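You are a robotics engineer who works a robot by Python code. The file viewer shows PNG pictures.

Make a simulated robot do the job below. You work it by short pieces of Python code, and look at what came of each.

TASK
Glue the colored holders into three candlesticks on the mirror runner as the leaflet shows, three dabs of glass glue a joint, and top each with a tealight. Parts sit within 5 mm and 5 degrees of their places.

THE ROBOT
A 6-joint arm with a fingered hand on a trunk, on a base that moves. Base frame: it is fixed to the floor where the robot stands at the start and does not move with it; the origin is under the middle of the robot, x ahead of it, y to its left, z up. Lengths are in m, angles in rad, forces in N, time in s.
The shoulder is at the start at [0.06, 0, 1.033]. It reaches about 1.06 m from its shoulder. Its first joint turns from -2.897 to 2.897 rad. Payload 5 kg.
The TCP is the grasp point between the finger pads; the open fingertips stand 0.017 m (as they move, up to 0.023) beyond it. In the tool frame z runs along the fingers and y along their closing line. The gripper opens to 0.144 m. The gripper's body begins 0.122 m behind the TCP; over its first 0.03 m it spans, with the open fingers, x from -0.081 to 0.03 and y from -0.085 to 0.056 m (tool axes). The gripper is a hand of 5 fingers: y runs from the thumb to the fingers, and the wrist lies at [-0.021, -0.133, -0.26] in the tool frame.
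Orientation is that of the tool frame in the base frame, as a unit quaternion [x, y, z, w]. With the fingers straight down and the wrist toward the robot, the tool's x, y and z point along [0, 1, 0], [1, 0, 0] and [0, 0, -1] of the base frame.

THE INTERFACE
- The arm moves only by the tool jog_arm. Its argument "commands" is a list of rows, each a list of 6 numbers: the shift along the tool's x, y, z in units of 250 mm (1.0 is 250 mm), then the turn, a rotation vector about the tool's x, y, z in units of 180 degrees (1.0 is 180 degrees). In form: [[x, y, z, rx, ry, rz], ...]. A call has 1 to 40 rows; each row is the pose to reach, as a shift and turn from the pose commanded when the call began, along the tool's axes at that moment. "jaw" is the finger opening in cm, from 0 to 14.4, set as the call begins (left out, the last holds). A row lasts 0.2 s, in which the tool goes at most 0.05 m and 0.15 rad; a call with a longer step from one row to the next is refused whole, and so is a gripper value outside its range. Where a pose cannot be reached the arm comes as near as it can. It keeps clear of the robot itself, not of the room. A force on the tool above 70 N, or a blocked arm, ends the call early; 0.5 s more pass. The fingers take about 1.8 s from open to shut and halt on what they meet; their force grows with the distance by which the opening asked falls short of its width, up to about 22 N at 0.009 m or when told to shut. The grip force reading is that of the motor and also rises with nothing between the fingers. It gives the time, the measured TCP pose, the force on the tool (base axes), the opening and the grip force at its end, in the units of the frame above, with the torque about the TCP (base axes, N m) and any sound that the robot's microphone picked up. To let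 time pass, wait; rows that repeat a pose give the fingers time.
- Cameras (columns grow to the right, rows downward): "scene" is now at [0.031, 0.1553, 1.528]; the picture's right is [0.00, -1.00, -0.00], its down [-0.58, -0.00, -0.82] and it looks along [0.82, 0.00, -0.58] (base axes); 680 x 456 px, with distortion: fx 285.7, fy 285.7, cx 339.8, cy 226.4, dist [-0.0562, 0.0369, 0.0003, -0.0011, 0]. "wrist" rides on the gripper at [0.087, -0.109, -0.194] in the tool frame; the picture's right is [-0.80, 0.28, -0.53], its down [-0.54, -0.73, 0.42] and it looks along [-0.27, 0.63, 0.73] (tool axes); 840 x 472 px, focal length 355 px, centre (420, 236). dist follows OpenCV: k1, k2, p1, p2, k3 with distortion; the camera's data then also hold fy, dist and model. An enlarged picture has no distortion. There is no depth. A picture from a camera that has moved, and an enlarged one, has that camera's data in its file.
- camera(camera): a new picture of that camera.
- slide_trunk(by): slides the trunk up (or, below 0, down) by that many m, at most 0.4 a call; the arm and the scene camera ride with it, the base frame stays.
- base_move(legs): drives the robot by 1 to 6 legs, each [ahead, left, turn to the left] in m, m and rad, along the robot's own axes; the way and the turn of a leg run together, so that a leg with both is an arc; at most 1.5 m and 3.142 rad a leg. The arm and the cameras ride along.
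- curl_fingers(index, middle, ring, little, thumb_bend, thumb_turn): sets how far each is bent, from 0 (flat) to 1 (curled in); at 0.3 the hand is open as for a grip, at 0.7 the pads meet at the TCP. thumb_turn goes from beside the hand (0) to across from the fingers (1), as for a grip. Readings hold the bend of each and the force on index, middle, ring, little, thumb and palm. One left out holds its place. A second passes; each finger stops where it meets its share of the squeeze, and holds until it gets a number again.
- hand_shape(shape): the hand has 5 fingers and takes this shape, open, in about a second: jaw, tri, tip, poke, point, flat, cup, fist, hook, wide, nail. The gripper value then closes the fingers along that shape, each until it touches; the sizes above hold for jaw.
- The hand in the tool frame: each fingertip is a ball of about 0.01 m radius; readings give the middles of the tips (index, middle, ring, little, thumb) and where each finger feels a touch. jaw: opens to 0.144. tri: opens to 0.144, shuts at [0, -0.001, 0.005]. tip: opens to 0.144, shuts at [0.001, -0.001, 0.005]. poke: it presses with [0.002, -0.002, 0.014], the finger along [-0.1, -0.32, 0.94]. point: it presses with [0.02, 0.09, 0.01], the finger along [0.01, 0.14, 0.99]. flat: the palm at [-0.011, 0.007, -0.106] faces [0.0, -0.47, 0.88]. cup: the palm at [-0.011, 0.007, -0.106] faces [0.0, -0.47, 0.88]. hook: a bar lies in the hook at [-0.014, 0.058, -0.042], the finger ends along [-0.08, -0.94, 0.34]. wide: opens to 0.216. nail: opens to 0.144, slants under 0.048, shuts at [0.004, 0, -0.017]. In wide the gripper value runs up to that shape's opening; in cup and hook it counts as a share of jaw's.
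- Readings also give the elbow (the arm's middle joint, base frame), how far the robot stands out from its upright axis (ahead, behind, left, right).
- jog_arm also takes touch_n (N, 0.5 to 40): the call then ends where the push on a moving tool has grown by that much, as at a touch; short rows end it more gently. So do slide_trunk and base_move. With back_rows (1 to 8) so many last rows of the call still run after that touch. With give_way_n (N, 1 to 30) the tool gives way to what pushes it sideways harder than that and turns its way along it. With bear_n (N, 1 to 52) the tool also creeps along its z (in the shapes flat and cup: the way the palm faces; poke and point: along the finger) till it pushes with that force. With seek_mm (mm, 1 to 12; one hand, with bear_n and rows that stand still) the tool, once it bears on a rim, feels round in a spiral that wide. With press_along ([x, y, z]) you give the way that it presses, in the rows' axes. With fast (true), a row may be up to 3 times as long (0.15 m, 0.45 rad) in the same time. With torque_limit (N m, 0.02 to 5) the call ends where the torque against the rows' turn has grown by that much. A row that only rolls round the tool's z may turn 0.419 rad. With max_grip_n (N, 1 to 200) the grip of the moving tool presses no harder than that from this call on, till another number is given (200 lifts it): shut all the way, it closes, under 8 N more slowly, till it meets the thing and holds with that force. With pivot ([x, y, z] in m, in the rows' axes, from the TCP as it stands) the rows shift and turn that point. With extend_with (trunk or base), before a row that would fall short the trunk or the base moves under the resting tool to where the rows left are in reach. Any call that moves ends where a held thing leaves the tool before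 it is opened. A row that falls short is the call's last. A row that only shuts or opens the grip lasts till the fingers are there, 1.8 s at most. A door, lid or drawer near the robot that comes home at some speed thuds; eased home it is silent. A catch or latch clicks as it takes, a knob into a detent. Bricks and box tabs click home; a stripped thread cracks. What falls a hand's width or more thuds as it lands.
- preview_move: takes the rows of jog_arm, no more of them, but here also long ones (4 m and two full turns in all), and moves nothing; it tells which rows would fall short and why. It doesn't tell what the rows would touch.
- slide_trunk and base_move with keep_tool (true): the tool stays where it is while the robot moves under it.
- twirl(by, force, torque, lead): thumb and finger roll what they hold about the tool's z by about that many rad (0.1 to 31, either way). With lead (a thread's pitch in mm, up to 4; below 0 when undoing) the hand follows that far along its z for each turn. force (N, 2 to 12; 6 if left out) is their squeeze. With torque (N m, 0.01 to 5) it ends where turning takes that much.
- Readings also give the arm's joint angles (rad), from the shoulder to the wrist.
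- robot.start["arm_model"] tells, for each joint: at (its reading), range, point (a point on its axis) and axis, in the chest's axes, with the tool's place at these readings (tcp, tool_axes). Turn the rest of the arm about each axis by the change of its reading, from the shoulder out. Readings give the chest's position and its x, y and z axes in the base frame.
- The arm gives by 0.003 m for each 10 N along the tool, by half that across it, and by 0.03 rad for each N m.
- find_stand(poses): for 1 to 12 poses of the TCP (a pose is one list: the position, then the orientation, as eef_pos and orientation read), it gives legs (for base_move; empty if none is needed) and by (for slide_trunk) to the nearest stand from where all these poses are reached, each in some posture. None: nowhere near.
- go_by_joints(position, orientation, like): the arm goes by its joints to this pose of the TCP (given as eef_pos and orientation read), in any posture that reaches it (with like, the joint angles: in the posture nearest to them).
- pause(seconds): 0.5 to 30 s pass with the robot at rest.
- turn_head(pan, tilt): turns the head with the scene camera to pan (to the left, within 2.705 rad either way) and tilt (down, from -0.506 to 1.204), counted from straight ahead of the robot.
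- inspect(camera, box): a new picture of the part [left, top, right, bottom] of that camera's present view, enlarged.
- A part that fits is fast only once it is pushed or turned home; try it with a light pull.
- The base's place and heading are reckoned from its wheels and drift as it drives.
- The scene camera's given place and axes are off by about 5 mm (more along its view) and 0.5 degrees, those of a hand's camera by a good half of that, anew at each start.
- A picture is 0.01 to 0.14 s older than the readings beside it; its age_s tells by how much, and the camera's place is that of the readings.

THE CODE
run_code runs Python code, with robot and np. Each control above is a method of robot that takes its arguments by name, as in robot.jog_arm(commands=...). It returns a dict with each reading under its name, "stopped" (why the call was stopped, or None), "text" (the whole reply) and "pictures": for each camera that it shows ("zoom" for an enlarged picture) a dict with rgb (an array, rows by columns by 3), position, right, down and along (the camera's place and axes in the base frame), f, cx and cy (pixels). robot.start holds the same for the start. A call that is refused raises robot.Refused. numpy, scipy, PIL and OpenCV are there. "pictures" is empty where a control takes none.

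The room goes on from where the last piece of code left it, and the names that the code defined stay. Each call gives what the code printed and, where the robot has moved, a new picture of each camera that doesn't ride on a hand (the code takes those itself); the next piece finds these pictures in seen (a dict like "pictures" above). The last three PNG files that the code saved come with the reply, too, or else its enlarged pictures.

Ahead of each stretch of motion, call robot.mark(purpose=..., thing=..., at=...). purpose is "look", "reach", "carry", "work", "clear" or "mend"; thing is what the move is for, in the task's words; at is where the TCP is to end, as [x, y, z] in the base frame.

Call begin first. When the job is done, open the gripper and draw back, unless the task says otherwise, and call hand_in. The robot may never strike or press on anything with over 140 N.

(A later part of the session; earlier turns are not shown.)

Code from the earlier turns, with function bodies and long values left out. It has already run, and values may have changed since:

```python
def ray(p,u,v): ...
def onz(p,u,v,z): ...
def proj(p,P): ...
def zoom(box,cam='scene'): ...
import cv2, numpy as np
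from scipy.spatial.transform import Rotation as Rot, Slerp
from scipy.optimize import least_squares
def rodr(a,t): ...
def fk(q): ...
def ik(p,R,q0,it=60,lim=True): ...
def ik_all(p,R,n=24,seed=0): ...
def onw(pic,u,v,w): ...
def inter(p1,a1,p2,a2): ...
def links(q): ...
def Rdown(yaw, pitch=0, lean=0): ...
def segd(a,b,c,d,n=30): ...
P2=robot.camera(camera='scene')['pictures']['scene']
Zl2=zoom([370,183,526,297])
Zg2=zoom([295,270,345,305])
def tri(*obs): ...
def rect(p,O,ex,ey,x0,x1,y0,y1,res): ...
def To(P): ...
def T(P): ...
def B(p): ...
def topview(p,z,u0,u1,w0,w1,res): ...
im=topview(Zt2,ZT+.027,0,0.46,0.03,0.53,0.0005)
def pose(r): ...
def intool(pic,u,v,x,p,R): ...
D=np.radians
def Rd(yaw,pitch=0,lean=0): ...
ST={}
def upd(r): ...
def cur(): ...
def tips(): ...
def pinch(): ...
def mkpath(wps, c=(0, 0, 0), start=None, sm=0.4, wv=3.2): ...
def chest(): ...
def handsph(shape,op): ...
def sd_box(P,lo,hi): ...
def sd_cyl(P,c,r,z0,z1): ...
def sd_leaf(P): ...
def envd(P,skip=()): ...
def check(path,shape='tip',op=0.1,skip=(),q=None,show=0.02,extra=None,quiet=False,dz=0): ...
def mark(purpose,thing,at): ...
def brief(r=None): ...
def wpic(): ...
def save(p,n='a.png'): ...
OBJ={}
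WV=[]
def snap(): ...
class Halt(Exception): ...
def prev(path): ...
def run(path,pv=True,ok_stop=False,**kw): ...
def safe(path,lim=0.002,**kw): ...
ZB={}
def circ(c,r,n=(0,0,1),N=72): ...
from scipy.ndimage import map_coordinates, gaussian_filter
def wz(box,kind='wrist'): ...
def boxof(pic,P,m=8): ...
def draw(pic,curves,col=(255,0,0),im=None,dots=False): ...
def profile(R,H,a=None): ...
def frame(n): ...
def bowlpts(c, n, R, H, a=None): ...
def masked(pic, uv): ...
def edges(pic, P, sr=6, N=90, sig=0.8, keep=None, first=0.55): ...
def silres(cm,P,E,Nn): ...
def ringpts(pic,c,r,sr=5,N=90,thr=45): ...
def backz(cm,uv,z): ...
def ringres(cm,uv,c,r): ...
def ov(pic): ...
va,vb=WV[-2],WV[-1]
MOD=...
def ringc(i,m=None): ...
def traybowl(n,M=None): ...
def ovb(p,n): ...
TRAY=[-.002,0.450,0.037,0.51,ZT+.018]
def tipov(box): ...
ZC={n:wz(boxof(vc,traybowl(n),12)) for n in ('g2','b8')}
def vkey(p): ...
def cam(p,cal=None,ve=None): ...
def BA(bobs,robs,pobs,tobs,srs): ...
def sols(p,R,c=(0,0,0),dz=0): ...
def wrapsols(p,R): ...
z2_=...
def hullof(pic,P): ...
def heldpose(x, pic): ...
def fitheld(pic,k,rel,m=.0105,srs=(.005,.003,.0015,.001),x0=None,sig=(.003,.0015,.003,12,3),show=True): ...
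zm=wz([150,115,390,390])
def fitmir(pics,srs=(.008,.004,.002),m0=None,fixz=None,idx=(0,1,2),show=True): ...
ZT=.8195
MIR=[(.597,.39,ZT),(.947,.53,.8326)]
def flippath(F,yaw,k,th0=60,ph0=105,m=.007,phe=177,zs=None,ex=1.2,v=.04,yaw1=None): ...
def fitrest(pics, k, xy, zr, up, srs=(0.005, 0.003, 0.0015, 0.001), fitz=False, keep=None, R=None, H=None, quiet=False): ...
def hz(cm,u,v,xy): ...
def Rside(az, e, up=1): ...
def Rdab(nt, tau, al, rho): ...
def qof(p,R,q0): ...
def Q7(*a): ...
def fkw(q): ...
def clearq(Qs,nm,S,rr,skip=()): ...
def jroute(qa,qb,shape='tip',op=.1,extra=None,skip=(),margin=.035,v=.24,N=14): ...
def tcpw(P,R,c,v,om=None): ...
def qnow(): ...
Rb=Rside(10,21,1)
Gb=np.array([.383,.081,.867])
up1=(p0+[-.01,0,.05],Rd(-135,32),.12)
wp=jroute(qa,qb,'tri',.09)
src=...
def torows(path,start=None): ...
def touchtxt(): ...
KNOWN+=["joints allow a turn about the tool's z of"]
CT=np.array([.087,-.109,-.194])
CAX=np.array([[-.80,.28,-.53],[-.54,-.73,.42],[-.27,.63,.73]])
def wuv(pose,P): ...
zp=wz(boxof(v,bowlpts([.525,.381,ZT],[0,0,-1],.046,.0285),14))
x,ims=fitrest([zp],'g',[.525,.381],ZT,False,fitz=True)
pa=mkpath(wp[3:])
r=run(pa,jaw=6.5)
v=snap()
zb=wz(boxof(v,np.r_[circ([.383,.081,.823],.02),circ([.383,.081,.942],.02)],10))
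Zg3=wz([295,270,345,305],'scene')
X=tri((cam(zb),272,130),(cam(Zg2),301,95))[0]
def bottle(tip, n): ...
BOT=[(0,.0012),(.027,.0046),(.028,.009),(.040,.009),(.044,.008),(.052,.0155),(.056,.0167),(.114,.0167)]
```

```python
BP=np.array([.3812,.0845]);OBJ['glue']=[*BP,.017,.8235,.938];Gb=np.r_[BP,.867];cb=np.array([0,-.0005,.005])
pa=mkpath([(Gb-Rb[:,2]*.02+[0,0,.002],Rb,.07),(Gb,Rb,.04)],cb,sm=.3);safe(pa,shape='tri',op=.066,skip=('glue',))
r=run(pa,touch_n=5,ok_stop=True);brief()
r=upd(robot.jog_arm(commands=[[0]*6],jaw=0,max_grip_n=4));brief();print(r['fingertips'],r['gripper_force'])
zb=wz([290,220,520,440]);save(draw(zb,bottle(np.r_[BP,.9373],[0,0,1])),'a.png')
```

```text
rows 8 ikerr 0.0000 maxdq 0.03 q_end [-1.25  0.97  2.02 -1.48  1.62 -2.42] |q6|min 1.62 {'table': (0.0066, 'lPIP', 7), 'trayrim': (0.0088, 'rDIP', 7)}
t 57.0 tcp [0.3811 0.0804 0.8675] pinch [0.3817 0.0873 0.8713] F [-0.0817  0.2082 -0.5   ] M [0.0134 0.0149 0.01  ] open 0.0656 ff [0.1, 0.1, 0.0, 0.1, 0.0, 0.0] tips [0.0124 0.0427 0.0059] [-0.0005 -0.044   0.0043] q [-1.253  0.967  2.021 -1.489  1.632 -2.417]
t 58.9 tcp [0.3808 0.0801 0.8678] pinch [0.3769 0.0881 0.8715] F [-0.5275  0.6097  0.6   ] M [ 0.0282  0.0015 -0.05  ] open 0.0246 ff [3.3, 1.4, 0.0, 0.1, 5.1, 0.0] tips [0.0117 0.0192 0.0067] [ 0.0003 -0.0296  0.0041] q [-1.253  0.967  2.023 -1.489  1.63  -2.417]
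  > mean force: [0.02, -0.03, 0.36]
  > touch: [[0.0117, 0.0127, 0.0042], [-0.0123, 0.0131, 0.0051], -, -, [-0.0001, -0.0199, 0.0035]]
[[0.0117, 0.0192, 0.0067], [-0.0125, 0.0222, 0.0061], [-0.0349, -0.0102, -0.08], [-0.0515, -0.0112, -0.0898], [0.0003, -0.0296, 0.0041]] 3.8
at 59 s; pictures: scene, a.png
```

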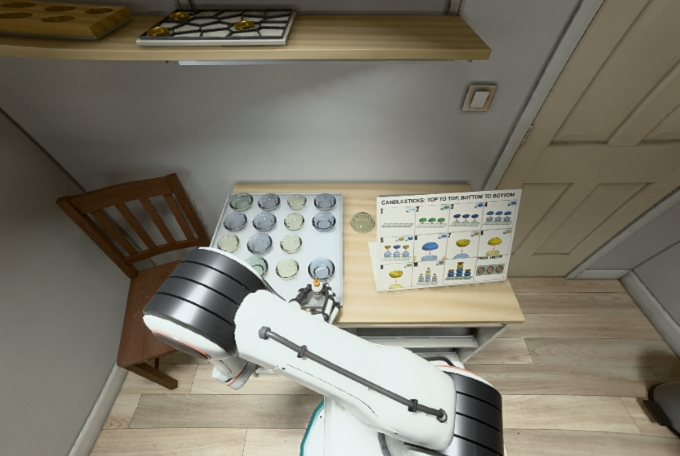

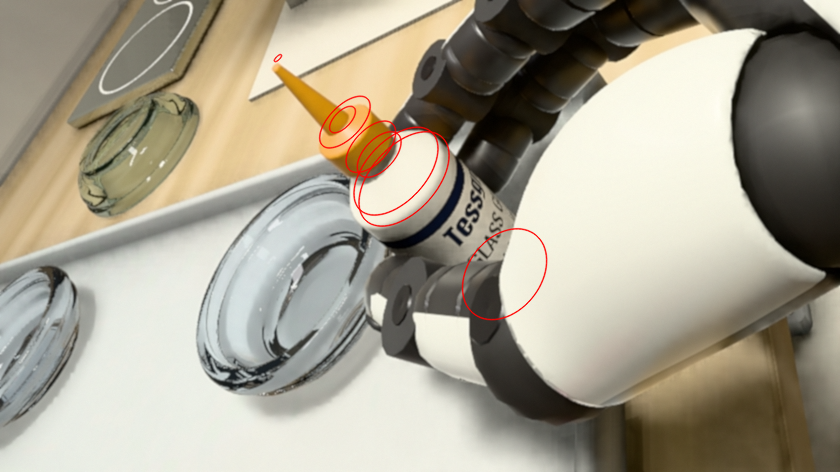

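```python
src=r'''
NOZ=np.array([.0012,.0046,.0275,.009,.040])
def sdf2(q,poly):
    d=np.full(q.shape[:-1],1e9);s=np.ones(q.shape[:-1])
    for i in range(len(poly)):
        a,b_=poly[i],poly[i-1];e=b_-a;w=q-a;t=np.clip(w@e/(e@e),0,1);d=np.minimum(d,((w-t[...,None]*e)**2).sum(-1))
        c1=q[...,1]>=a[1];c2=q[...,1]<b_[1];c3=e[0]*w[...,1]>e[1]*w[...,0];s=np.where((c1&c2&c3)|(~c1&~c2&~c3),-s,s)
    return s*np.sqrt(d)
def nozpoly(z):
    r0,r1,L1,r2,L2=z;h=[(r0,0),(r1,L1),(r2-.0006,L1),(r2,L1+.0006),(r2,L2)];return np.array(h+[(-a,b_) for a,b_ in h[::-1]])
def rays(cm,uv):
    d=((uv[:,0]-cm['cx'])/cm['f'])[:,None]*cm['right']+((uv[:,1]-cm['cy'])/cm['f'])[:,None]*cm['down']+cm['along'];return d/np.linalg.norm(d,axis=1)[:,None]
def nozres(cm,uv,tip,n,z):
    d=rays(cm,uv);t0=d@(tip-n*.02-cm['position']);P=cm['position']+d[:,None]*(t0[:,None]+np.arange(-.026,.026,.0004))[...,None]-tip
    s=-(P@n);rad=np.linalg.norm(P+s[...,None]*n,axis=-1);return sdf2(np.stack([rad,s],-1),nozpoly(z)).min(1)
def orange(pic,near,N=70):
    im=gaussian_filter(pic['rgb'].astype(float),(.8,.8,0));R_,G_,B_=im[...,0],im[...,1],im[...,2]
    m=(((R_-B_)>.50*R_)&(R_>1.17*G_)&(R_>50)).astype(np.uint8);m=cv2.morphologyEx(m,cv2.MORPH_OPEN,np.ones((3,3)))
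    uv=proj(cam(pic),near)[0];cs=[c_[:,0] for c_ in cv2.findContours(m,cv2.RETR_EXTERNAL,cv2.CHAIN_APPROX_NONE)[0] if len(c_)>60]
    c_=min(cs,key=lambda c_:np.linalg.norm(c_.mean(0)-uv)).astype(float);k=np.linspace(0,len(c_),N,endpoint=False).astype(int);out=[]
    for i in k:
        tg=c_[(i+3)%len(c_)]-c_[i-3];nn=np.array([tg[1],-tg[0]]);nn/=np.linalg.norm(nn)+1e-9;ds=np.arange(-3.5,3.51,.25);xy=c_[i]+ds[:,None]*nn
        v=np.stack([map_coordinates(im[...,ch],[xy[:,1],xy[:,0]],order=1) for ch in range(3)],-1);g=np.linalg.norm(v[4:]-v[:-4],axis=1)
        out.append(c_[i]+nn*ds[2:-2][g.argmax()])
    return np.array(out)
def rho(o): return np.sign(o)*np.sqrt(np.log1p(o*o))
def nozdraw(pic,tip,n,E):
    z=NOZ;return draw(pic,[E],col=(0,0,255),dots=True,im=draw(pic,[circ(tip-n*s,r_,n) for s,r_ in ((0,z[0]),(z[2],z[1]),(z[2],z[3]),(z[4],z[3]),(.056,.0167),(.114,.0167))]))
def touches():
    import re
    t=touchtxt();return [np.array(eval(x)) for x in re.findall(r'\[-?[\d.e-]+, -?[\d.e-]+, -?[\d.e-]+\]',t)] if t else []
def fitnoz(pic,tip0,n0,sg=.0015):
    # in the tool frame; the axis should pass between the touching pads
    p,R=pic['pose'];cm=cam(pic);E=orange(pic,p+R@(tip0-n0*.025));tc=touches()
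    ym=(np.mean([t[1] for t in tc[:-1]])+tc[-1][1])/2 if len(tc)>1 else None
    def unp(x): n=np.array([np.cos(x[3])*np.cos(x[4]),np.sin(x[4]),-np.sin(x[3])*np.cos(x[4])]);return x[:3],n
    x0=np.r_[tip0,np.arctan2(-n0[2],n0[0]),np.arcsin(n0[1])]
    def f(x):
        t,n=unp(x);o=rho(nozres(cm,E,p+R@t,R@n,NOZ)/.00012)*.6;mid=t-n*(t[0]/n[0]);mid0=tip0-n0*(tip0[0]/n0[0])
        return np.r_[o,(mid[1]-(ym if ym is not None else mid0[1]))/.0004,(mid[2]-mid0[2])/sg,(np.linalg.norm(t-mid)-np.linalg.norm(tip0-mid0))/sg,(x[3]-x0[3])/.08,x[4]/.025]
    def g(x):
        t,n=unp(x);return np.r_[nozres(cm,E,p+R@t,R@n,NOZ)/.001,(x-x0)/[.003,.002,.003,.06,.03]]
    x=least_squares(g,x0,x_scale=[.001]*3+[.02]*2,max_nfev=15).x
    s=least_squares(f,x,x_scale=[.001]*3+[.02]*2,max_nfev=25);t,n=unp(s.x)
    print('nozzle tip',t,'e %.1f side %.1f'%tuple(np.degrees(s.x[3:])),'rms %.2f'%np.sqrt(np.mean(s.fun**2)),'world',p+R@t)
    return t,n,nozdraw(pic,p+R@t,R@n,E)
'''
exec(src);open('/workdir/lib11.py','w').write(src)
NB=[340,225,450,300]
zn=wz(NB);zs=wz([295,265,345,300],'scene')
tp=np.r_[BP-[.003,0],.9373];pics=[zn,zs,Zg3];Es=[orange(p,tp-[0,0,.025]) for p in pics]
def f(x):
    n=np.r_[x[3:5],1];n/=np.linalg.norm(n);z=x[5:10]
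    return np.r_[rho(nozres(cam(zn),Es[0],x[:3],n,z)/.00015),rho(nozres(cam(zs),Es[1],x[:3]+x[13:16],n,z)/.0003),rho(nozres(cam(Zg3),Es[2],x[10:13],np.array([0,0,1.]),z)/.0003),x[3:5]/.02,(x[2]-.9373)/.001,(x[12]-.9373)/.001,x[13:16]/.0015]
s=least_squares(f,np.r_[tp,0,0,NOZ,BP,.9373,0,0,0],x_scale=.001,max_nfev=60);print(s.x);NOZ=s.x[5:10]
n=np.r_[s.x[3:5],1];n/=np.linalg.norm(n);p,R=cur();TIP=R.T@(s.x[:3]-p);NT=R.T@n;print(TIP,NT)
save(nozdraw(zn,s.x[:3],n,Es[0]),'a.png');save(nozdraw(zs,s.x[:3]+s.x[13:16],n,Es[1]),'b.png')
```

```text
[ 0.3769  0.0831  0.9382 -0.0157 -0.0001  0.0011  0.0043  0.0284  0.0089  0.039   0.3795  0.085   0.9372 -0.0027  0.0013  0.0011]
[ 0.0667 -0.0042 -0.0229] [ 0.9338 -0.0144 -0.3574]
at 59 s; pictures: a.png, b.png
```

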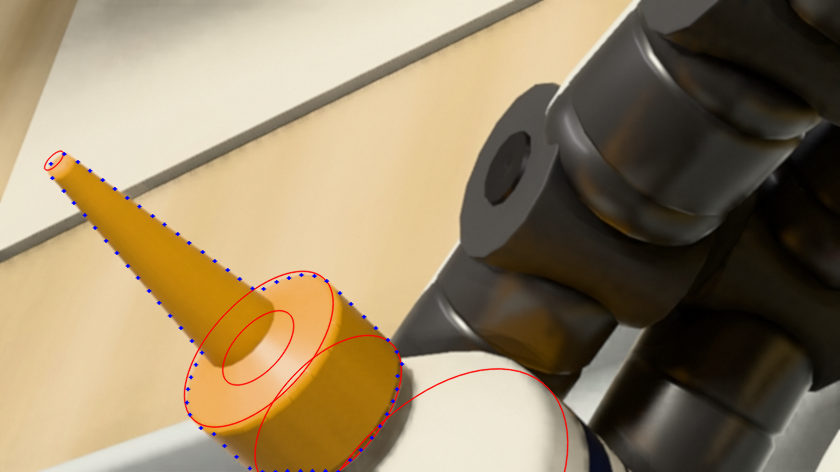

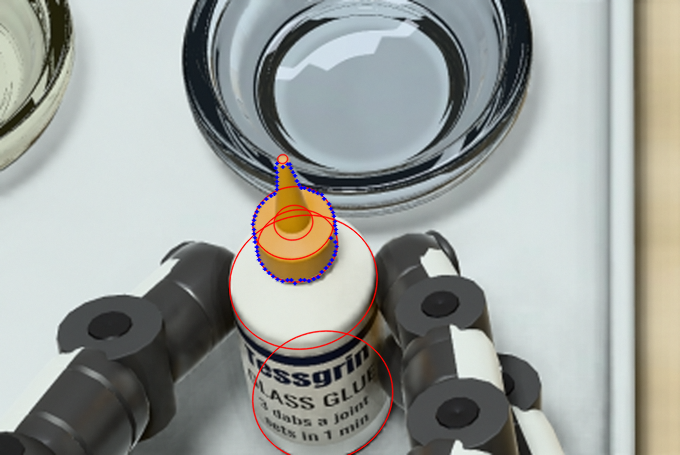

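```python
NB=[340,228,462,320]
def botsph(): return [np.r_[TIP-NT*s,r_] for s,r_ in ((.004,.003),(.018,.004),(.034,.0105),(.06,.017),(.08,.017),(.102,.02))]
def dabpts(c,r_,a0=0): return [np.array(c)+r_*np.array([np.cos(D(a)),np.sin(D(a)),0]) for a in (a0,a0+120,a0+240)]
MOD['mir']=np.array([0.6578,0.4578,0.0332,0.8327,0.1117,0.0489])
for tau in (50,55):
  for al in (65,75,85):
   for rh in (-15,0,15):
    R=Rdab(NT,tau,al,rh);pth=[(P-R@TIP,R) for P in dabpts(ringc(2),.042)]
    o=check(pth,'tri',.03,skip=('glue',),q=Q7(.2,1.2,1,-1.5,.8,0),quiet=True)
    print(tau,al,rh,'%.3f'%o['err'],o['Q'][:,3].min().round(2),sorted(o['best'].items(),key=lambda kv:kv[1][0])[:3])
```

```text
50 65 -15 0.000 1.29 [('leaflet', (-0.0454, 'forearm', 2)), ('wall', (0.016, 'rPIP', 1)), ('mirror', (0.0294, 'itip', 2))]
50 65 0 0.000 0.96 [('wall', (-0.0036, 'side1', 1)), ('leaflet', (0.0022, 'forearm', 2)), ('mirror', (0.0244, 'itip', 2))]
50 65 15 0.518 0.03 [('table', (-0.1074, 'j6', 2)), ('leaflet', (-0.0921, 'forearm', 2)), ('wall', (-0.0345, 'side1', 1))]
50 75 -15 0.000 1.18 [('leaflet', (-0.0239, 'forearm', 2)), ('wall', (0.0184, 'rPIP', 1)), ('mirror', (0.0294, 'itip', 2))]
50 75 0 0.000 0.72 [('wall', (-0.0103, 'side1', 1)), ('leaflet', (0.0151, 'forearm', 2)), ('mirror', (0.0244, 'itip', 2))]
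50 75 15 0.049 0.43 [('wall', (-0.0398, 'side1', 1)), ('leaflet', (-0.0127, 'forearm', 0)), ('mirror', (0.0203, 'itip', 2))]
50 85 -15 0.000 1.02 [('leaflet', (-0.0071, 'forearm', 2)), ('wall', (0.0129, 'back1', 1)), ('mirror', (0.0294, 'itip', 2))]
50 85 0 0.007 0.29 [('leaflet', (-0.0195, 'forearm', 1)), ('wall', (-0.0147, 'back1', 1)), ('mirror', (0.0244, 'itip', 1))]
50 85 15 0.083 0.32 [('wall', (-0.0417, 'side1', 1)), ('leaflet', (-0.0208, 'forearm', 2)), ('mirror', (0.0203, 'itip', 1))]
55 65 -15 0.000 1.24 [('leaflet', (-0.0382, 'forearm', 2)), ('wall', (0.0125, 'rPIP', 1)), ('mirror', (0.0238, 'itip', 2))]
55 65 0 0.000 0.9 [('wall', (-0.0088, 'side1', 1)), ('leaflet', (0.0128, 'forearm', 2)), ('mirror', (0.0185, 'itip', 2))]
55 65 15 0.025 0.46 [('wall', (-0.0389, 'side1', 1)), ('leaflet', (-0.003, 'forearm', 0)), ('mirror', (0.014, 'itip', 2))]
55 75 -15 0.000 1.15 [('leaflet', (-0.0158, 'forearm', 2)), ('wall', (0.0162, 'rPIP', 1)), ('mirror', (0.0238, 'itip', 2))]
55 75 0 0.000 0.67 [('wall', (-0.0135, 'side1', 1)), ('mirror', (0.0185, 'itip', 2)), ('leaflet', (0.0233, 'forearm', 1))]
55 75 15 0.054 0.43 [('wall', (-0.0425, 'side1', 1)), ('leaflet', (-0.0022, 'forearm', 0)), ('mirror', (0.014, 'itip', 2))]
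55 85 -15 0.000 1.01 [('leaflet', (-0.0006, 'forearm', 2)), ('wall', (0.012, 'back1', 1)), ('mirror', (0.0238, 'itip', 2))]
55 85 0 0.526 0.03 [('table', (-0.1073, 'j6', 2)), ('leaflet', (-0.0886, 'forearm', 2)), ('mirror', (-0.0323, 'wrist', 2))]
55 85 15 0.085 0.43 [('wall', (-0.0426, 'side1', 1)), ('leaflet', (-0.0014, 'forearm', 2)), ('mirror', (0.014, 'itip', 1))]
at 59 s; pictures: none, as the robot has not moved
```

```python
zw=wz([440,60,520,130],'scene');save(zw,'a.png')
print('switch',tri((cam(va),609,115),(cam(vb),658,48),(cam(P2),479,98)))
print('table back right',tri((cam(ZB['mir']),611,139),(cam(zm),135,103),(cam(z2_),130,155),(cam(ZC['mir']),514,116)))
print('leaflet top left',tri((cam(v),166,128),(cam(Zl2),51,60),(cam(WV[2]),166,4.5)),'right',tri((cam(v),300,39),(cam(Zl2),633,23)))
print('floor/wall',onz(cam(P2),520,276,0),onz(cam(P2),228,268,0))
```

```text
switch (array([0.9025, 0.6052, 1.1939]), [0.0019, 0.0012, 0.0016])
table back right (array([0.9947, 0.6035, 0.8191]), [0.0003, 0.0009, 0.0019, 0.0026])
leaflet top left (array([0.5439, 0.2483, 1.0861]), [0.0006, 0.0004, 0.0003]) right (array([0.9666, 0.2861, 1.0839]), [0.0006, 0.0006])
floor/wall [1.6274 0.6082 0.    ] [-0.3088  0.6768  0.    ]
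at 59 s; pictures: a.png
```

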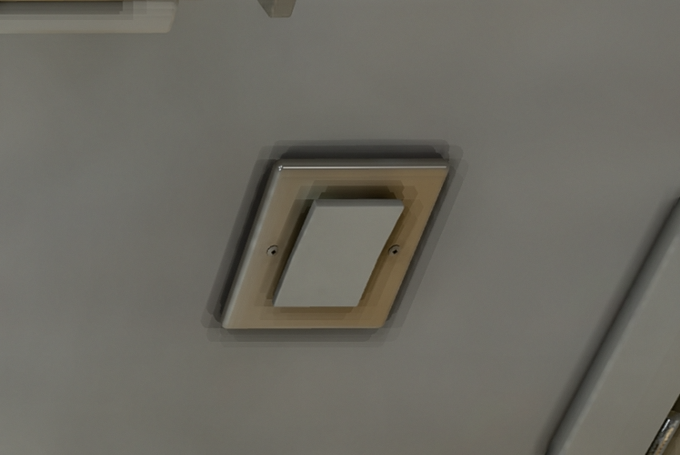

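```python
src=r'''
_envd0=envd
def envd(P,skip=()):
    E={'table':sd_box(P,(0,0,0),(0.995,0.603,ZT)),'wall':0.615-P[:,1],'shelf':sd_box(P,(-.6,.345,1.378),(.79,.62,1.46)),'leaflet':sd_leaf(P),
       'mirror':sd_box(P,MIR[0],MIR[1]),'switch':sd_box(P,(.855,.598,1.148),(.95,.63,1.24))}
    u0,u1,w0,w1,h=TRAY
    E['trayrim']=np.min([sd_box(P,(u0,w0,0),(u1,w0+.006,h)),sd_box(P,(u0,w1-.006,0),(u1,w1,h)),sd_box(P,(u0,w0,0),(u0+.006,w1,h)),sd_box(P,(u1-.006,w0,0),(u1,w1,h)),sd_box(P,(u0,w0,0),(u1,w1,.8235))],0)
    for k,o in OBJ.items(): E[k]=sd_cyl(P,o[:2],o[2],o[3],o[4])
    C,Rc=chest();Pc=(P-C)@Rc
    E['plate']=sd_box(Pc,(-.12,-.19,-.24),(.19,.19,-.17))
    return {k:v for k,v in E.items() if k not in skip}
def bestdab(Ps,tau,skip=(),als=range(35,100,5),rhs=(-20,-12,-6,0,6),cap=.03):
    nm,S,rr=handsph('tri',.03);out=[];C,Rc=chest()
    for al in als:
        for rh in rhs:
            R=Rdab(NT,tau,al,rh);Qs=[];ok=True
            for P in Ps:
                q,e=ik(Rc.T@(P-R@TIP-C),Rc.T@R,Q7(.1,1.1,1.1,-1.5,.9,0));Qs.append(q)
                if e>1e-3 or q[3]<.45 or q[5]<.3: ok=False;break
            if ok: out.append((round(float(clearq(Qs,nm,S,rr,('glue','mirror')+tuple(skip)).min()),4),al,rh))
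    return sorted(out,reverse=True)[:3]
'''
exec(src);open('/workdir/lib12.py','w').write(src)
for tau in (45,50,55):
    print(tau,'all',bestdab(dabpts(ringc(2),.042),tau),[bestdab([P],tau)[0] for P in dabpts(ringc(2),.042)])
```

```text
45 all [(0.005, 75, 0), (0.002, 85, -6), (0.0014, 65, 6)] [(0.0092, 90, -6), (0.0152, 80, -6), (0.0152, 90, 0)]
50 all [(0.0127, 85, -6), (0.0104, 80, -6), (0.0097, 70, 0)] [(0.0171, 70, 0), (0.0209, 90, -12), (0.0243, 85, 6)]
55 all [(0.0193, 95, -12), (0.0187, 90, -12), (0.0143, 80, -6)] [(0.0257, 70, 0), (0.0263, 75, -12), (0.0324, 95, -6)]
at 59 s; pictures: none, as the robot has not moved
```

```python
Rq=Rdab(NT,55,90,-11);DP=dabpts(ringc(2),.042);DP=[DP[1],DP[0],DP[2]]
p0,R0=cur();BOTTLE_HOME=(p0.copy(),R0.copy())
up1=(p0+[0,-.005,.06],R0,.12)
h1=tcpw(DP[0]+[0,0,.06],Rq,TIP,.2);h2=tcpw(DP[0]+[0,0,.02],Rq,TIP,.08)
qa=qof(up1[0],up1[1],qnow());qb=qof(h1[0],h1[1],Q7(.1,1.1,1.1,-1.5,.9,0));print(qa,qb)
gl=OBJ.pop('glue')
wp=jroute(qa,qb,'tri',.03,extra=botsph())
pa=mkpath([up1]+wp+[h2]);o=safe(pa,shape='tri',op=.03,extra=botsph(),show=.04)
print(np.array([np.r_[p+R@TIP,(R@NT)[2]] for p,R in pa])[::3])
mark('carry','glass glue bottle',h2[0])
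r=run(pa);brief();v=snap();zn=wz(NB);TIP,NT,im=fitnoz(zn,TIP,NT);save(im,'a.png');save(draw(v,[circ(ringc(i),.0489) for i in range(3)]+DP),'b.png')
```

```text
[-1.2666  0.801   0.      2.1113 -1.4858  1.6881 -2.5046] [ 0.1369  1.1965  0.      0.835  -1.4305  1.0022  0.0217]
rows 37 ikerr 0.0000 maxdq 0.13 q_end [ 0.14  1.27  0.8  -1.46  0.98  0.07] |q6|min 0.98 {'table': (0.0031, 'held', 0), 'wall': (0.0191, 'back1', 36), 'leaflet': (0.0264, 'cam', 22), 'mirror': (0.0194, 'held', 36), 'trayrim': (-0.0009, 'held', 0), 'y5': (0.0372, 'lPIP', 11), 'b8': (0.0196, 'held', 0)}
Traceback (most recent call last):
  File "code54", line 9, in <module>
    pa=mkpath([up1]+wp+[h2]);o=safe(pa,shape='tri',op=.03,extra=botsph(),show=.04)
                               ~~~~^^^^^^^^^^^^^^^^^^^^^^^^^^^^^^^^^^^^^^^^^^^^^^^
Halt: unsafe -0.0009
at 59 s; pictures: none, as the robot has not moved
```

```python
def botsph(): return [np.r_[TIP-NT*s,r_] for s,r_ in ((.004,.003),(.018,.004),(.034,.0105),(.06,.017),(.08,.017),(.096,.018))]
o=safe(pa[1:],shape='tri',op=.03,extra=botsph(),show=.03)
print(np.array([np.r_[p+R@TIP,(R@NT)[2]] for p,R in pa])[::3])
mark('carry','glass glue bottle',h2[0])
r=run(pa);brief();v=snap();zn=wz(NB);TIP,NT,im=fitnoz(zn,TIP,NT);save(im,'a.png');save(draw(v,[circ(ringc(i),.0489) for i in range(3)]+DP),'b.png')
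```

```text
rows 36 ikerr 0.0000 maxdq 0.13 q_end [ 0.14  1.27  0.8  -1.46  0.98  0.07] |q6|min 0.98 {'table': (0.0285, 'lPIP', 0), 'wall': (0.0191, 'back1', 35), 'leaflet': (0.0264, 'cam', 21), 'mirror': (0.0194, 'held', 35), 'trayrim': (0.025, 'held', 0), 'b8': (0.0251, 'held', 0)}
[[ 0.3769  0.0826  0.9446  0.9999]
 [ 0.3788  0.0807  0.9992  0.9984]
 [ 0.3885  0.0925  1.0091  0.9116]
 [ 0.3993  0.108   1.0079  0.7088]
 [ 0.4116  0.1379  0.9987  0.4432]
 [ 0.443   0.202   0.9857  0.1887]
 [ 0.5248  0.2906  0.9723  0.0289]
 [ 0.6329  0.3533  0.9553 -0.1043]
 [ 0.7374  0.3933  0.9305 -0.317 ]
 [ 0.7989  0.4256  0.9082 -0.5108]
 [ 0.8361  0.4652  0.8949 -0.5993]
 [ 0.8597  0.501   0.8824 -0.5747]
 [ 0.8601  0.5016  0.8527 -0.5736]]
t 67.4 tcp [0.9182 0.5061 0.8903] pinch [0.9172 0.4992 0.8836] F [ 0.3568 -0.0522  0.3   ] M [-0.0179 -0.0647  0.03  ] open 0.0262 ff [3.6, 1.7, 0.0, 0.0, 5.3, 0.0] tips [0.0131 0.0185 0.0058] [ 0.0003 -0.029   0.0035] q [ 0.136  1.267  0.808 -1.459  0.988  0.077]
  > touch: [[0.0121, 0.0107, 0.0043], [-0.0127, 0.013, 0.0049], -, -, [0.0007, -0.0196, 0.0026]]
nozzle tip [ 0.0652 -0.0043 -0.0241] e 21.9 side -0.4 rms 1.31 world [0.8612 0.5027 0.8506]
at 67 s; pictures: scene, a.png, b.png
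```

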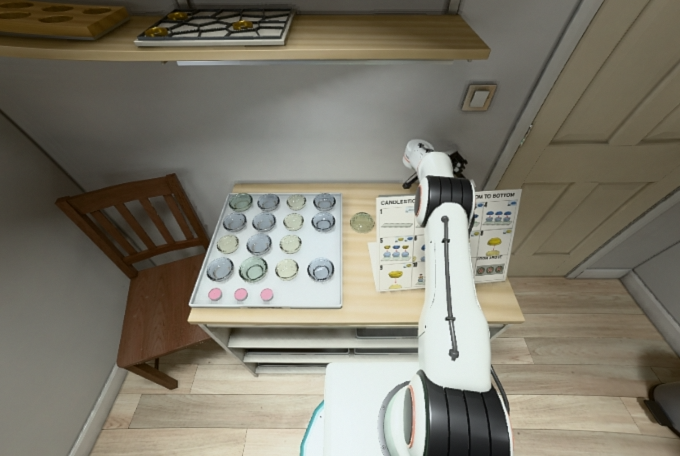

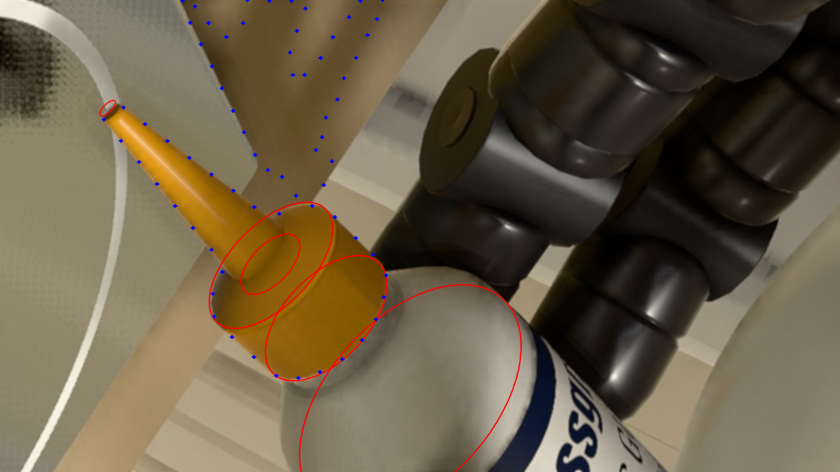

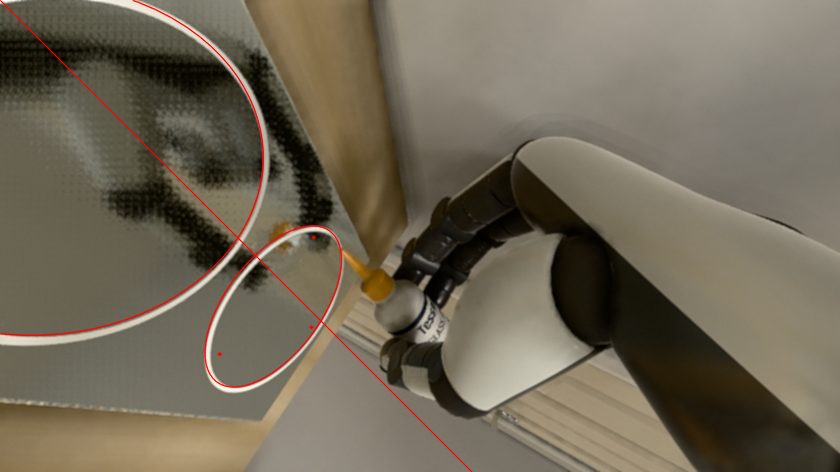

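```python
src=r'''
def orange2(pic,tip,n,sr):
    cm=cam(pic);h,w=pic['rgb'].shape[:2];m=np.zeros((h,w),np.uint8);z=NOZ
    for (s0,r0),(s1,r1) in (((0,z[0]),(z[2],z[1])),((z[2],z[3]),(z[4],z[3]))):
        uv=proj(cm,np.r_[circ(tip-n*s0,r0,n),circ(tip-n*s1,r1,n)]);cv2.fillConvexPoly(m,cv2.convexHull(uv.round().astype(np.int32)),1)
    c_=max(cv2.findContours(m,cv2.RETR_EXTERNAL,cv2.CHAIN_APPROX_NONE)[0],key=len)[:,0].astype(float)
    im=gaussian_filter(pic['rgb'].astype(float),(.8,.8,0));sat=(im[...,0]-im[...,2])/(im[...,0]+12);out=[]
    for i in np.linspace(0,len(c_),80,endpoint=False).astype(int):
        tg=c_[(i+4)%len(c_)]-c_[i-4];nn=np.array([tg[1],-tg[0]]);nn/=np.linalg.norm(nn)+1e-9
        x_=(c_[i]+nn*3).round().astype(int)
        if not(sr+3<c_[i,0]<w-sr-3 and sr+3<c_[i,1]<h-sr-3): continue
        if m[x_[1],x_[0]]: nn=-nn
        ds=np.arange(-sr,sr+.01,.25);xy=c_[i]+ds[:,None]*nn;v=map_coordinates(sat,[xy[:,1],xy[:,0]],order=1);g=v[:-8]-v[8:]
        if g.max()<.05: continue
        j=g.argmax();d0=ds[4:-4][j];d2=d0+np.arange(-2.5,2.51,.25);xy=c_[i]+d2[:,None]*nn
        v=np.stack([map_coordinates(im[...,ch],[xy[:,1],xy[:,0]],order=1) for ch in range(3)],-1);g=np.linalg.norm(v[4:]-v[:-4],axis=1)
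        out.append(c_[i]+nn*d2[2:-2][g.argmax()])
    return np.array(out)
def fitnoz(pic,tip0,n0,sg=.0015,srs=(22,10,5),tc=None):
    p,R=pic['pose'];cm=cam(pic);tc=touches() if tc is None else tc
    ym=(np.mean([t[1] for t in tc[:-1]])+tc[-1][1])/2 if len(tc)>1 else None
    def unp(x): n=np.array([np.cos(x[3])*np.cos(x[4]),np.sin(x[4]),-np.sin(x[3])*np.cos(x[4])]);return x[:3],n
    x0=np.r_[tip0,np.arctan2(-n0[2],n0[0]),np.arcsin(n0[1])];x=x0.copy();mid0=tip0-n0*(tip0[0]/n0[0])
    for sr in srs:
        t,n=unp(x);E=orange2(pic,p+R@t,R@n,sr)
        def f(x):
            t,n=unp(x);o=rho(nozres(cm,E,p+R@t,R@n,NOZ)/(.00002*sr+.00003))*.6;mid=t-n*(t[0]/n[0])
            return np.r_[o,(mid[1]-(ym if ym is not None else mid0[1]))/.0005,(mid[2]-mid0[2])/sg,(np.linalg.norm(t-mid)-np.linalg.norm(tip0-mid0))/sg,(x[3]-x0[3])/.08,x[4]/.025]
        s=least_squares(f,x,x_scale=[.001]*3+[.02]*2,max_nfev=12);x=s.x
    t,n=unp(x)
    print('nozzle tip',t,'e %.1f side %.1f'%tuple(np.degrees(x[3:])),'n',len(E),'rms %.2f'%np.sqrt(np.mean(s.fun**2)),'world',p+R@t)
    return t,n,nozdraw(pic,p+R@t,R@n,E)
'''
exec(src);open('/workdir/lib13.py','w').write(src)
TIP,NT,im=fitnoz(zn,TIP,NT);save(im,'a.png')
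zr_=wz([190,215,360,400]);m=fitmir([v,zr_],idx=(1,2));m2=fitmir([zr_],idx=(2,),fixz=.8327)
```

```text
nozzle tip [ 0.0652 -0.0046 -0.0245] e 22.4 side -0.6 n 78 rms 0.32 world [0.8608 0.5025 0.8509]
mirror [0.6592 0.4577 0.0302 0.8342 0.1117 0.0489] rms 0.50 163
mirror [0.6624 0.443  0.0954 0.8327 0.1117 0.0489] rms 1.53 48
at 67 s; pictures: a.png
```

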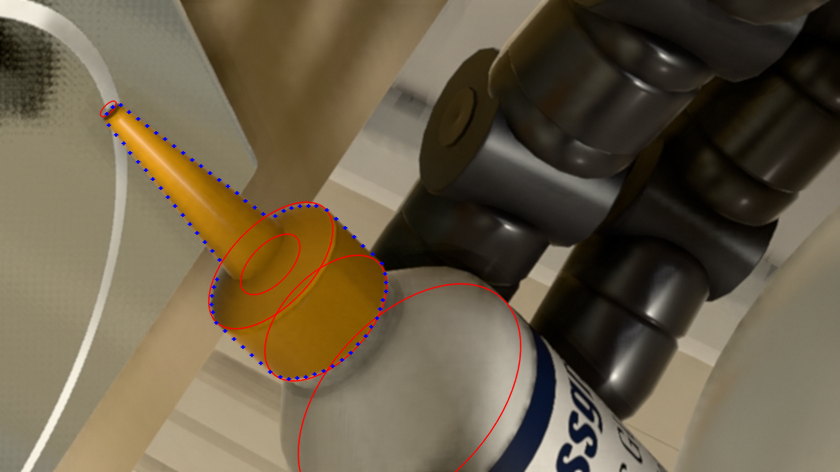

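```python
C3=ringc(2,m);DP=dabpts(C3,.042);DP=[DP[1],DP[0],DP[2]]
mark('work','glass glue on the mirror runner',DP[0]-Rq@TIP)
pa=mkpath([(DP[0]+[0,0,.004],Rq,.03),(DP[0]+[0,0,.001],Rq,.012)],TIP,sm=.2);check(pa,'tri',.03)
r=run(pa,touch_n=1.5,ok_stop=True);brief();p,R=cur();print('tip',p+R@TIP,DP[0])
zn=wz([300,215,400,285]);save(draw(zn,[circ(C3,.042)]),'a.png')
```

```text
rows 5 ikerr 0.0000 maxdq 0.02 q_end [ 0.14  1.3   0.79 -1.47  0.98  0.11] |q6|min 0.98 {'wall': (0.0183, 'back1', 0)}
t 68.8 tcp [0.9184 0.5027 0.8755] pinch [0.9174 0.4958 0.8688] F [ 0.8769 -0.5206 -0.4   ] M [-0.0208 -0.0082 -0.04  ] open 0.0262 ff [3.8, 1.7, 0.1, 0.0, 5.3, 0.0] tips [0.0131 0.0185 0.0058] [ 0.0003 -0.029   0.0035] q [ 0.134  1.29   0.803 -1.473  0.983  0.103]
  > touch: [[0.0119, 0.011, 0.0048], [-0.0131, 0.0128, 0.0043], -, -, [0.0008, -0.0202, 0.0028]]
tip [0.861  0.4991 0.8361] [0.8615 0.5008 0.8342]
at 69 s; pictures: scene, a.png
```

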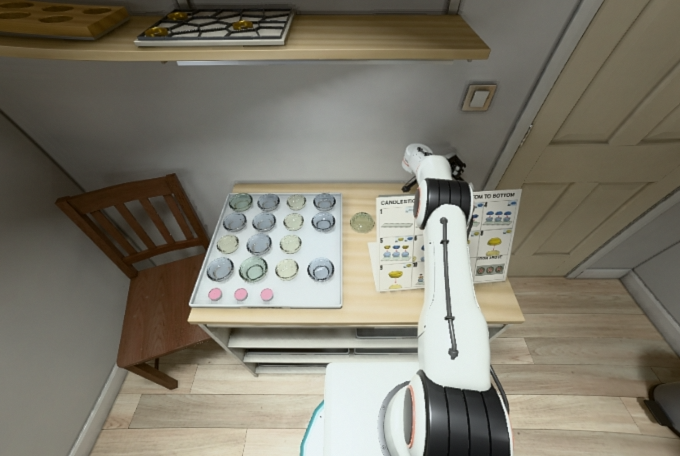

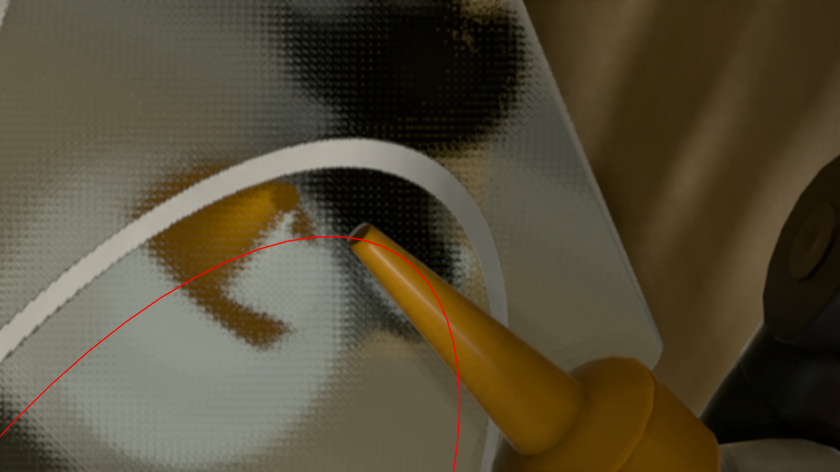

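```python
r=upd(robot.jog_arm(commands=[[0]*6]*3,jaw=0,max_grip_n=10));brief();print(r['gripper_force'])
zn=wz([300,215,400,285]);save(zn,'a.png')
```

```text
t 69.6 tcp [0.9184 0.5029 0.8757] pinch [0.9182 0.4964 0.8689] F [ 0.0895  0.996  -0.8   ] M [-0.0126 -0.029   0.02  ] open 0.0239 ff [6.8, 4.1, 0.1, 0.0, 10.9, 0.0] tips [0.0119 0.0179 0.0058] [ 0.0006 -0.0272  0.0047] q [ 0.134  1.29   0.803 -1.473  0.981  0.103]
  > mean force: [-0.32, -0.29, -0.11]
  > touch: [[0.0128, 0.0107, 0.0044], [-0.0126, 0.013, 0.0053], -, -, [0.0007, -0.0195, 0.0036]]
9.7
at 70 s; pictures: scene, a.png
```

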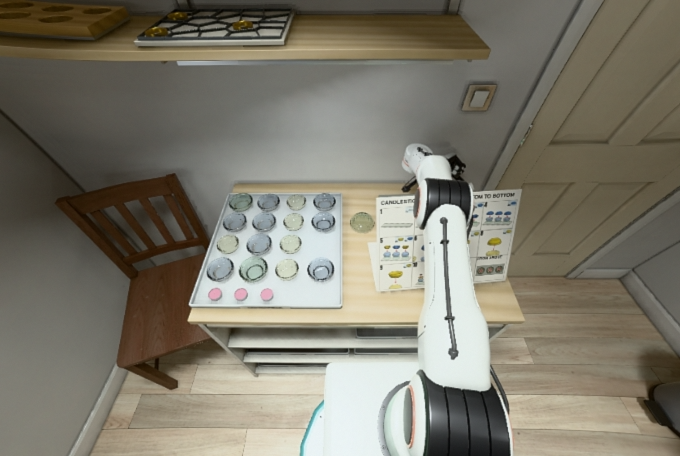

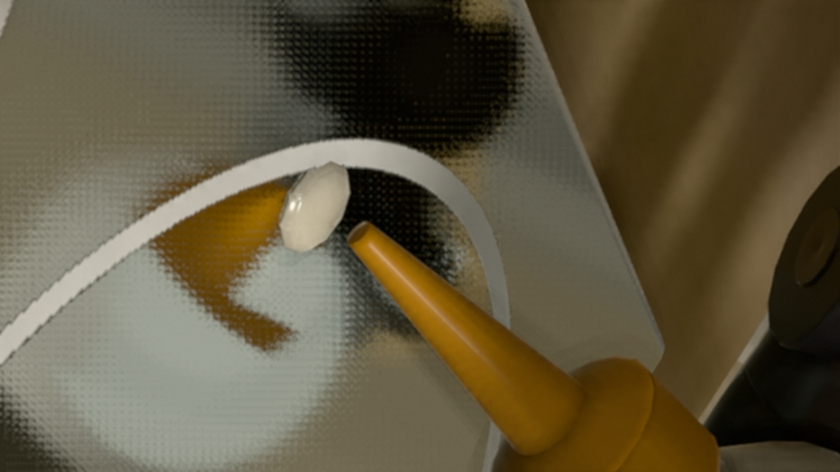

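```python
TIP,NT,im=fitnoz(wz(NB),TIP,NT,srs=(10,5));p,R=cur();tp=p+R@TIP;nw=R@NT
Xd=onz(cam(zn),315,207,C3[2]+.0005);print('dab',Xd,'r',np.linalg.norm((Xd-C3)[:2]),'tip',tp,'ray hit',tp+nw*(C3[2]-tp[2])/nw[2])
E=ringpts(zn,C3,.0489,sr=25,N=200,thr=20);Pw=backz(cam(zn),E,C3[2]);print(len(E),np.linalg.norm((Pw-C3)[:,:2],axis=1).round(4)[::4])
save(draw(zn,[circ(C3,.042),circ(C3,.046),circ(C3,.0489),tp,circ(Xd,.0035)]),'a.png')
```

```text
nozzle tip [ 0.066  -0.0044 -0.025 ] e 21.9 side -0.6 n 22 rms 0.75 world [0.8601 0.4996 0.8359]
dab [0.8552 0.5001 0.8347] r 0.044892338304239214 tip [0.8601 0.4996 0.8359] ray hit [0.8577 0.4996 0.8342]
54 [0.0493 0.0493 0.0493 0.0494 0.0494 0.0495 0.0492 0.0491 0.0491 0.0489 0.0489 0.0477 0.0494 0.0493]
at 70 s; pictures: a.png
```

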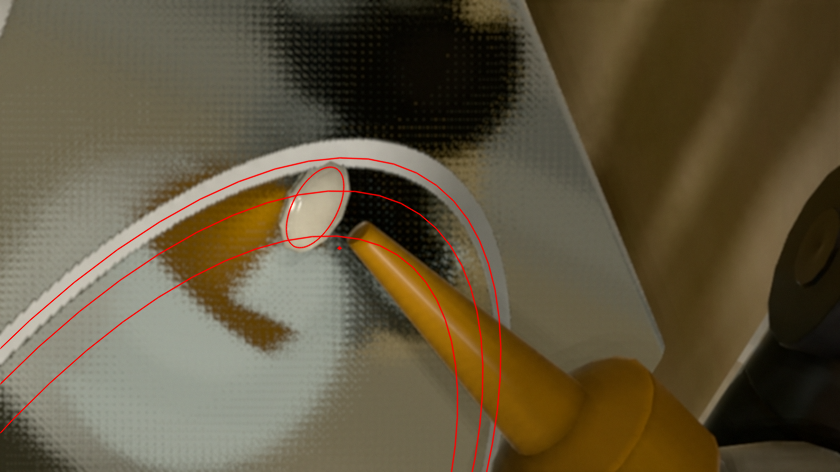

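```python
NT=np.array([np.cos(D(22.4)),-.0105,-np.sin(D(22.4))]);NT/=np.linalg.norm(NT)
TIP=R.T@(np.array([.8599,.5001,.8377])-p);print(TIP);TDAB=ST['r']['time']
def aim(P,R,gap=.0014): n=R@NT;return np.array(P)+n*gap/n[2]
DP=dabpts(C3,.042,a0=127)[::-1];DP=[DP[0],DP[1]];print(DP)
tp=p+R@TIP
pa=mkpath([(tp+[0,0,.009],Rq,.05),(aim(DP[0],Rq)+[0,0,.009],Rq,.09),(aim(DP[0],Rq),Rq,.025)],TIP,sm=.2);safe(pa,shape='tri',op=.03)
r=run(pa+[pa[-1]]*3,jaw=0,max_grip_n=4);brief();p,R=cur();print(p+R@TIP,aim(DP[0],Rq))
zn=wz([300,215,400,285]);save(draw(zn,[circ(C3,.042),p+R@TIP,DP[0]]),'a.png');save(wpic(),'b.png')
```

```text
[ 0.0645 -0.0044 -0.0263]
[array([0.9241, 0.4696, 0.8342]), array([0.866 , 0.4258, 0.8342])]
rows 8 ikerr 0.0000 maxdq 0.04 q_end [ 0.24  1.22  0.95 -1.54  0.85  0.21] |q6|min 0.85 {}
t 71.9 tcp [0.9852 0.4724 0.8731] pinch [0.9856 0.4656 0.8665] F [-0.6761  0.7435  0.3   ] M [-0.0141 -0.0007  0.02  ] open 0.0236 ff [3.6, 1.7, 0.1, 0.0, 5.3, 0.0] tips [0.0123 0.0188 0.0061] [-0.0006 -0.0287  0.0052] q [ 0.237  1.213  0.96  -1.545  0.843  0.222]
  > mean force: [-0.13, 0.3, -0.27]
  > touch: [[0.0127, 0.0116, 0.0044], [-0.0125, 0.0126, 0.004], -, -, [0.0005, -0.0198, 0.0042]]
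[0.9266 0.4695 0.8353] [0.9262 0.4695 0.8356]
at 72 s; pictures: scene, a.png, b.png
```

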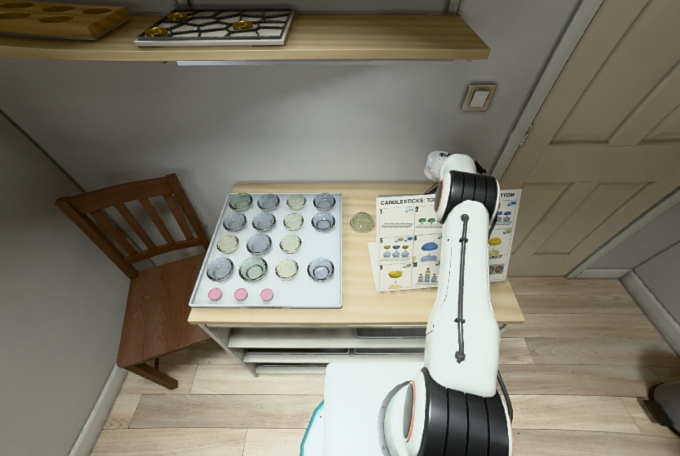

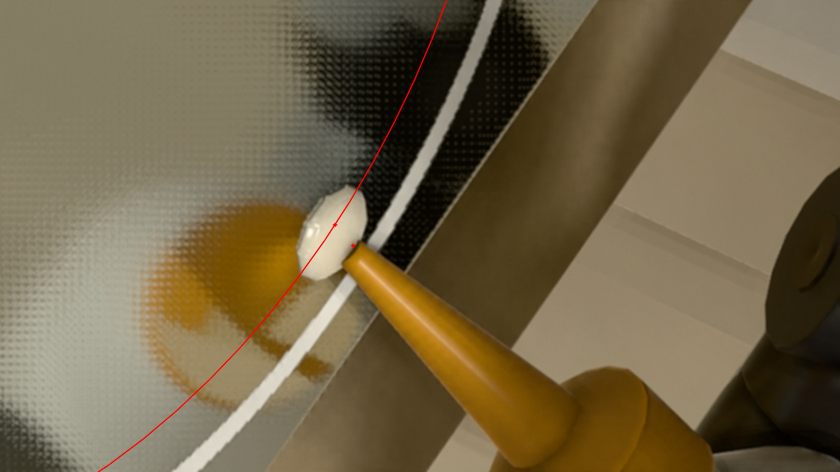

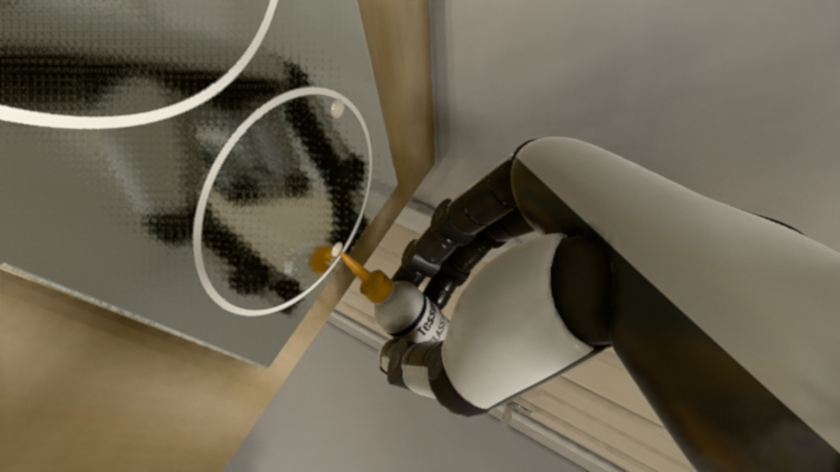

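```python
tp=p+R@TIP
pa=mkpath([(tp+[0,0,.009],Rq,.05),(aim(DP[1],Rq)+[0,0,.009],Rq,.09),(aim(DP[1],Rq),Rq,.025)],TIP,sm=.2);safe(pa,shape='tri',op=.03)
r=run(pa+[pa[-1]]*3);brief();p,R=cur();print(p+R@TIP,aim(DP[1],Rq))
zn=wz([290,110,470,290]);save(draw(zn,[circ(C3,.042),p+R@TIP,DP[1]]),'a.png')
```

```text
rows 8 ikerr 0.0000 maxdq 0.08 q_end [ 0.16  1.06  1.27 -1.68  0.88  0.45] |q6|min 0.85 {'leaflet': (0.0185, 'forearm', 7)}
t 74.2 tcp [0.9255 0.4298 0.8728] pinch [0.9261 0.4228 0.8656] F [ 0.2972 -0.2677 -1.5   ] M [-0.0223  0.0201 -0.01  ] open 0.0234 ff [3.8, 1.6, 0.1, 0.0, 5.2, 0.0] tips [0.013  0.0187 0.0072] [-0.0006 -0.0287  0.0052] q [ 0.162  1.054  1.271 -1.682  0.885  0.45 ]
  > mean force: [0.15, -0.13, -0.85]
  > touch: [[0.0107, 0.0109, 0.0046], [-0.0125, 0.0129, 0.0062], -, -, [0.0002, -0.0202, 0.0038]]
[0.8669 0.4273 0.835 ] [0.8681 0.4258 0.8356]
at 74 s; pictures: scene, a.png
```

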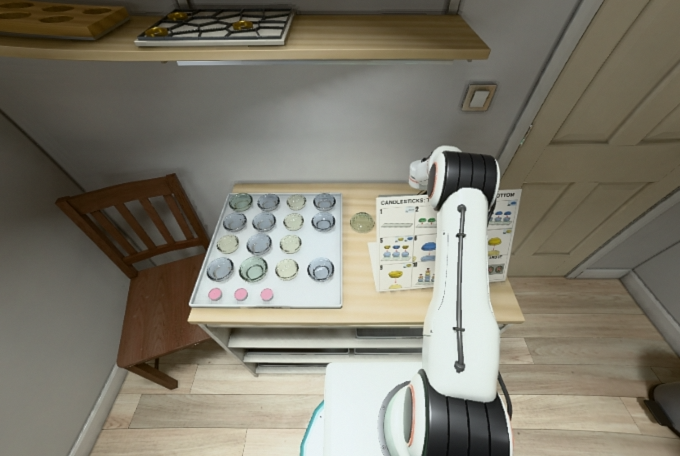

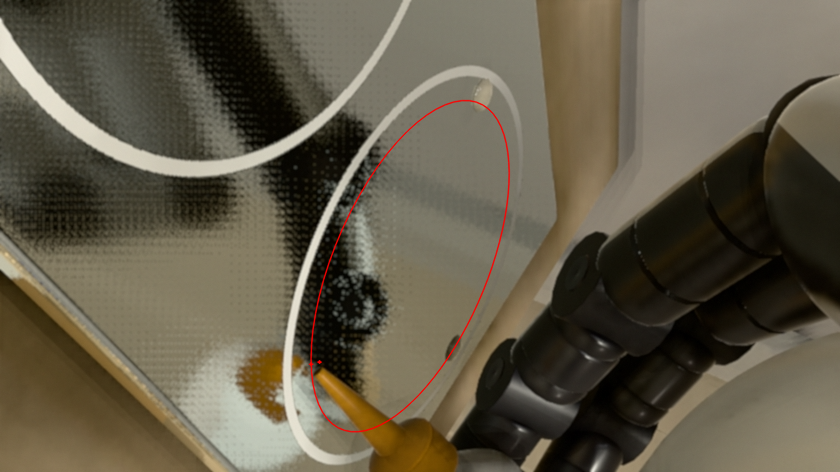

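```python
zn=wz([310,220,380,280]);save(zn,'a.png');print(ST['r']['text'])
```

```text
time: 74.2
eef_pos: [1.2782, -0.1241, 0.8728]
orientation: [0.38, 0.788, -0.319, 0.365]
wrist_force: [0.0, -0.4, -1.5]
mean force: [0.15, -0.13, -0.85]
torque: [0.0, 0.03, -0.01]
opening: 0.0234
gripper_force: 3.9
shape: tri
bend: [0.64, 0.63, 1.0, 1.0, 0.61, 1.0]
finger forces: [3.8, 1.6, 0.1, 0.0, 5.2, 0.0]
fingertips: [[0.013, 0.0187, 0.0072], [-0.0129, 0.0217, 0.0056], [-0.0349, -0.0071, -0.0893], [-0.0516, -0.0089, -0.0976], [-0.0006, -0.0287, 0.0052]]
touch: [[0.0107, 0.0109, 0.0046], [-0.0125, 0.0129, 0.0062], -, -, [0.0002, -0.0202, 0.0038]]
joint angles: [0.162, 1.054, 0.0, 1.271, -1.682, 0.885, 0.45]
elbow: [0.815, -0.1746, 1.3137]
joints allow a turn about the tool's z of: [1.396, -1.047]
trunk travel left (down, up): [-0.581, 0.009]
robot x, y, heading: [0.4951, -0.3911, 0.74]
stands out: [0.853, 0.319, 0.319, 0.359]
chest position: [0.4974, -0.3919, 1.1725]
chest axes: [[0.7404, 0.6722, -0.0018], [-0.6722, 0.7404, 0.0001], [0.0014, 0.0012, 1.0]]
head pan, tilt: [-0.002, 0.881]
at 74 s; pictures: a.png
```

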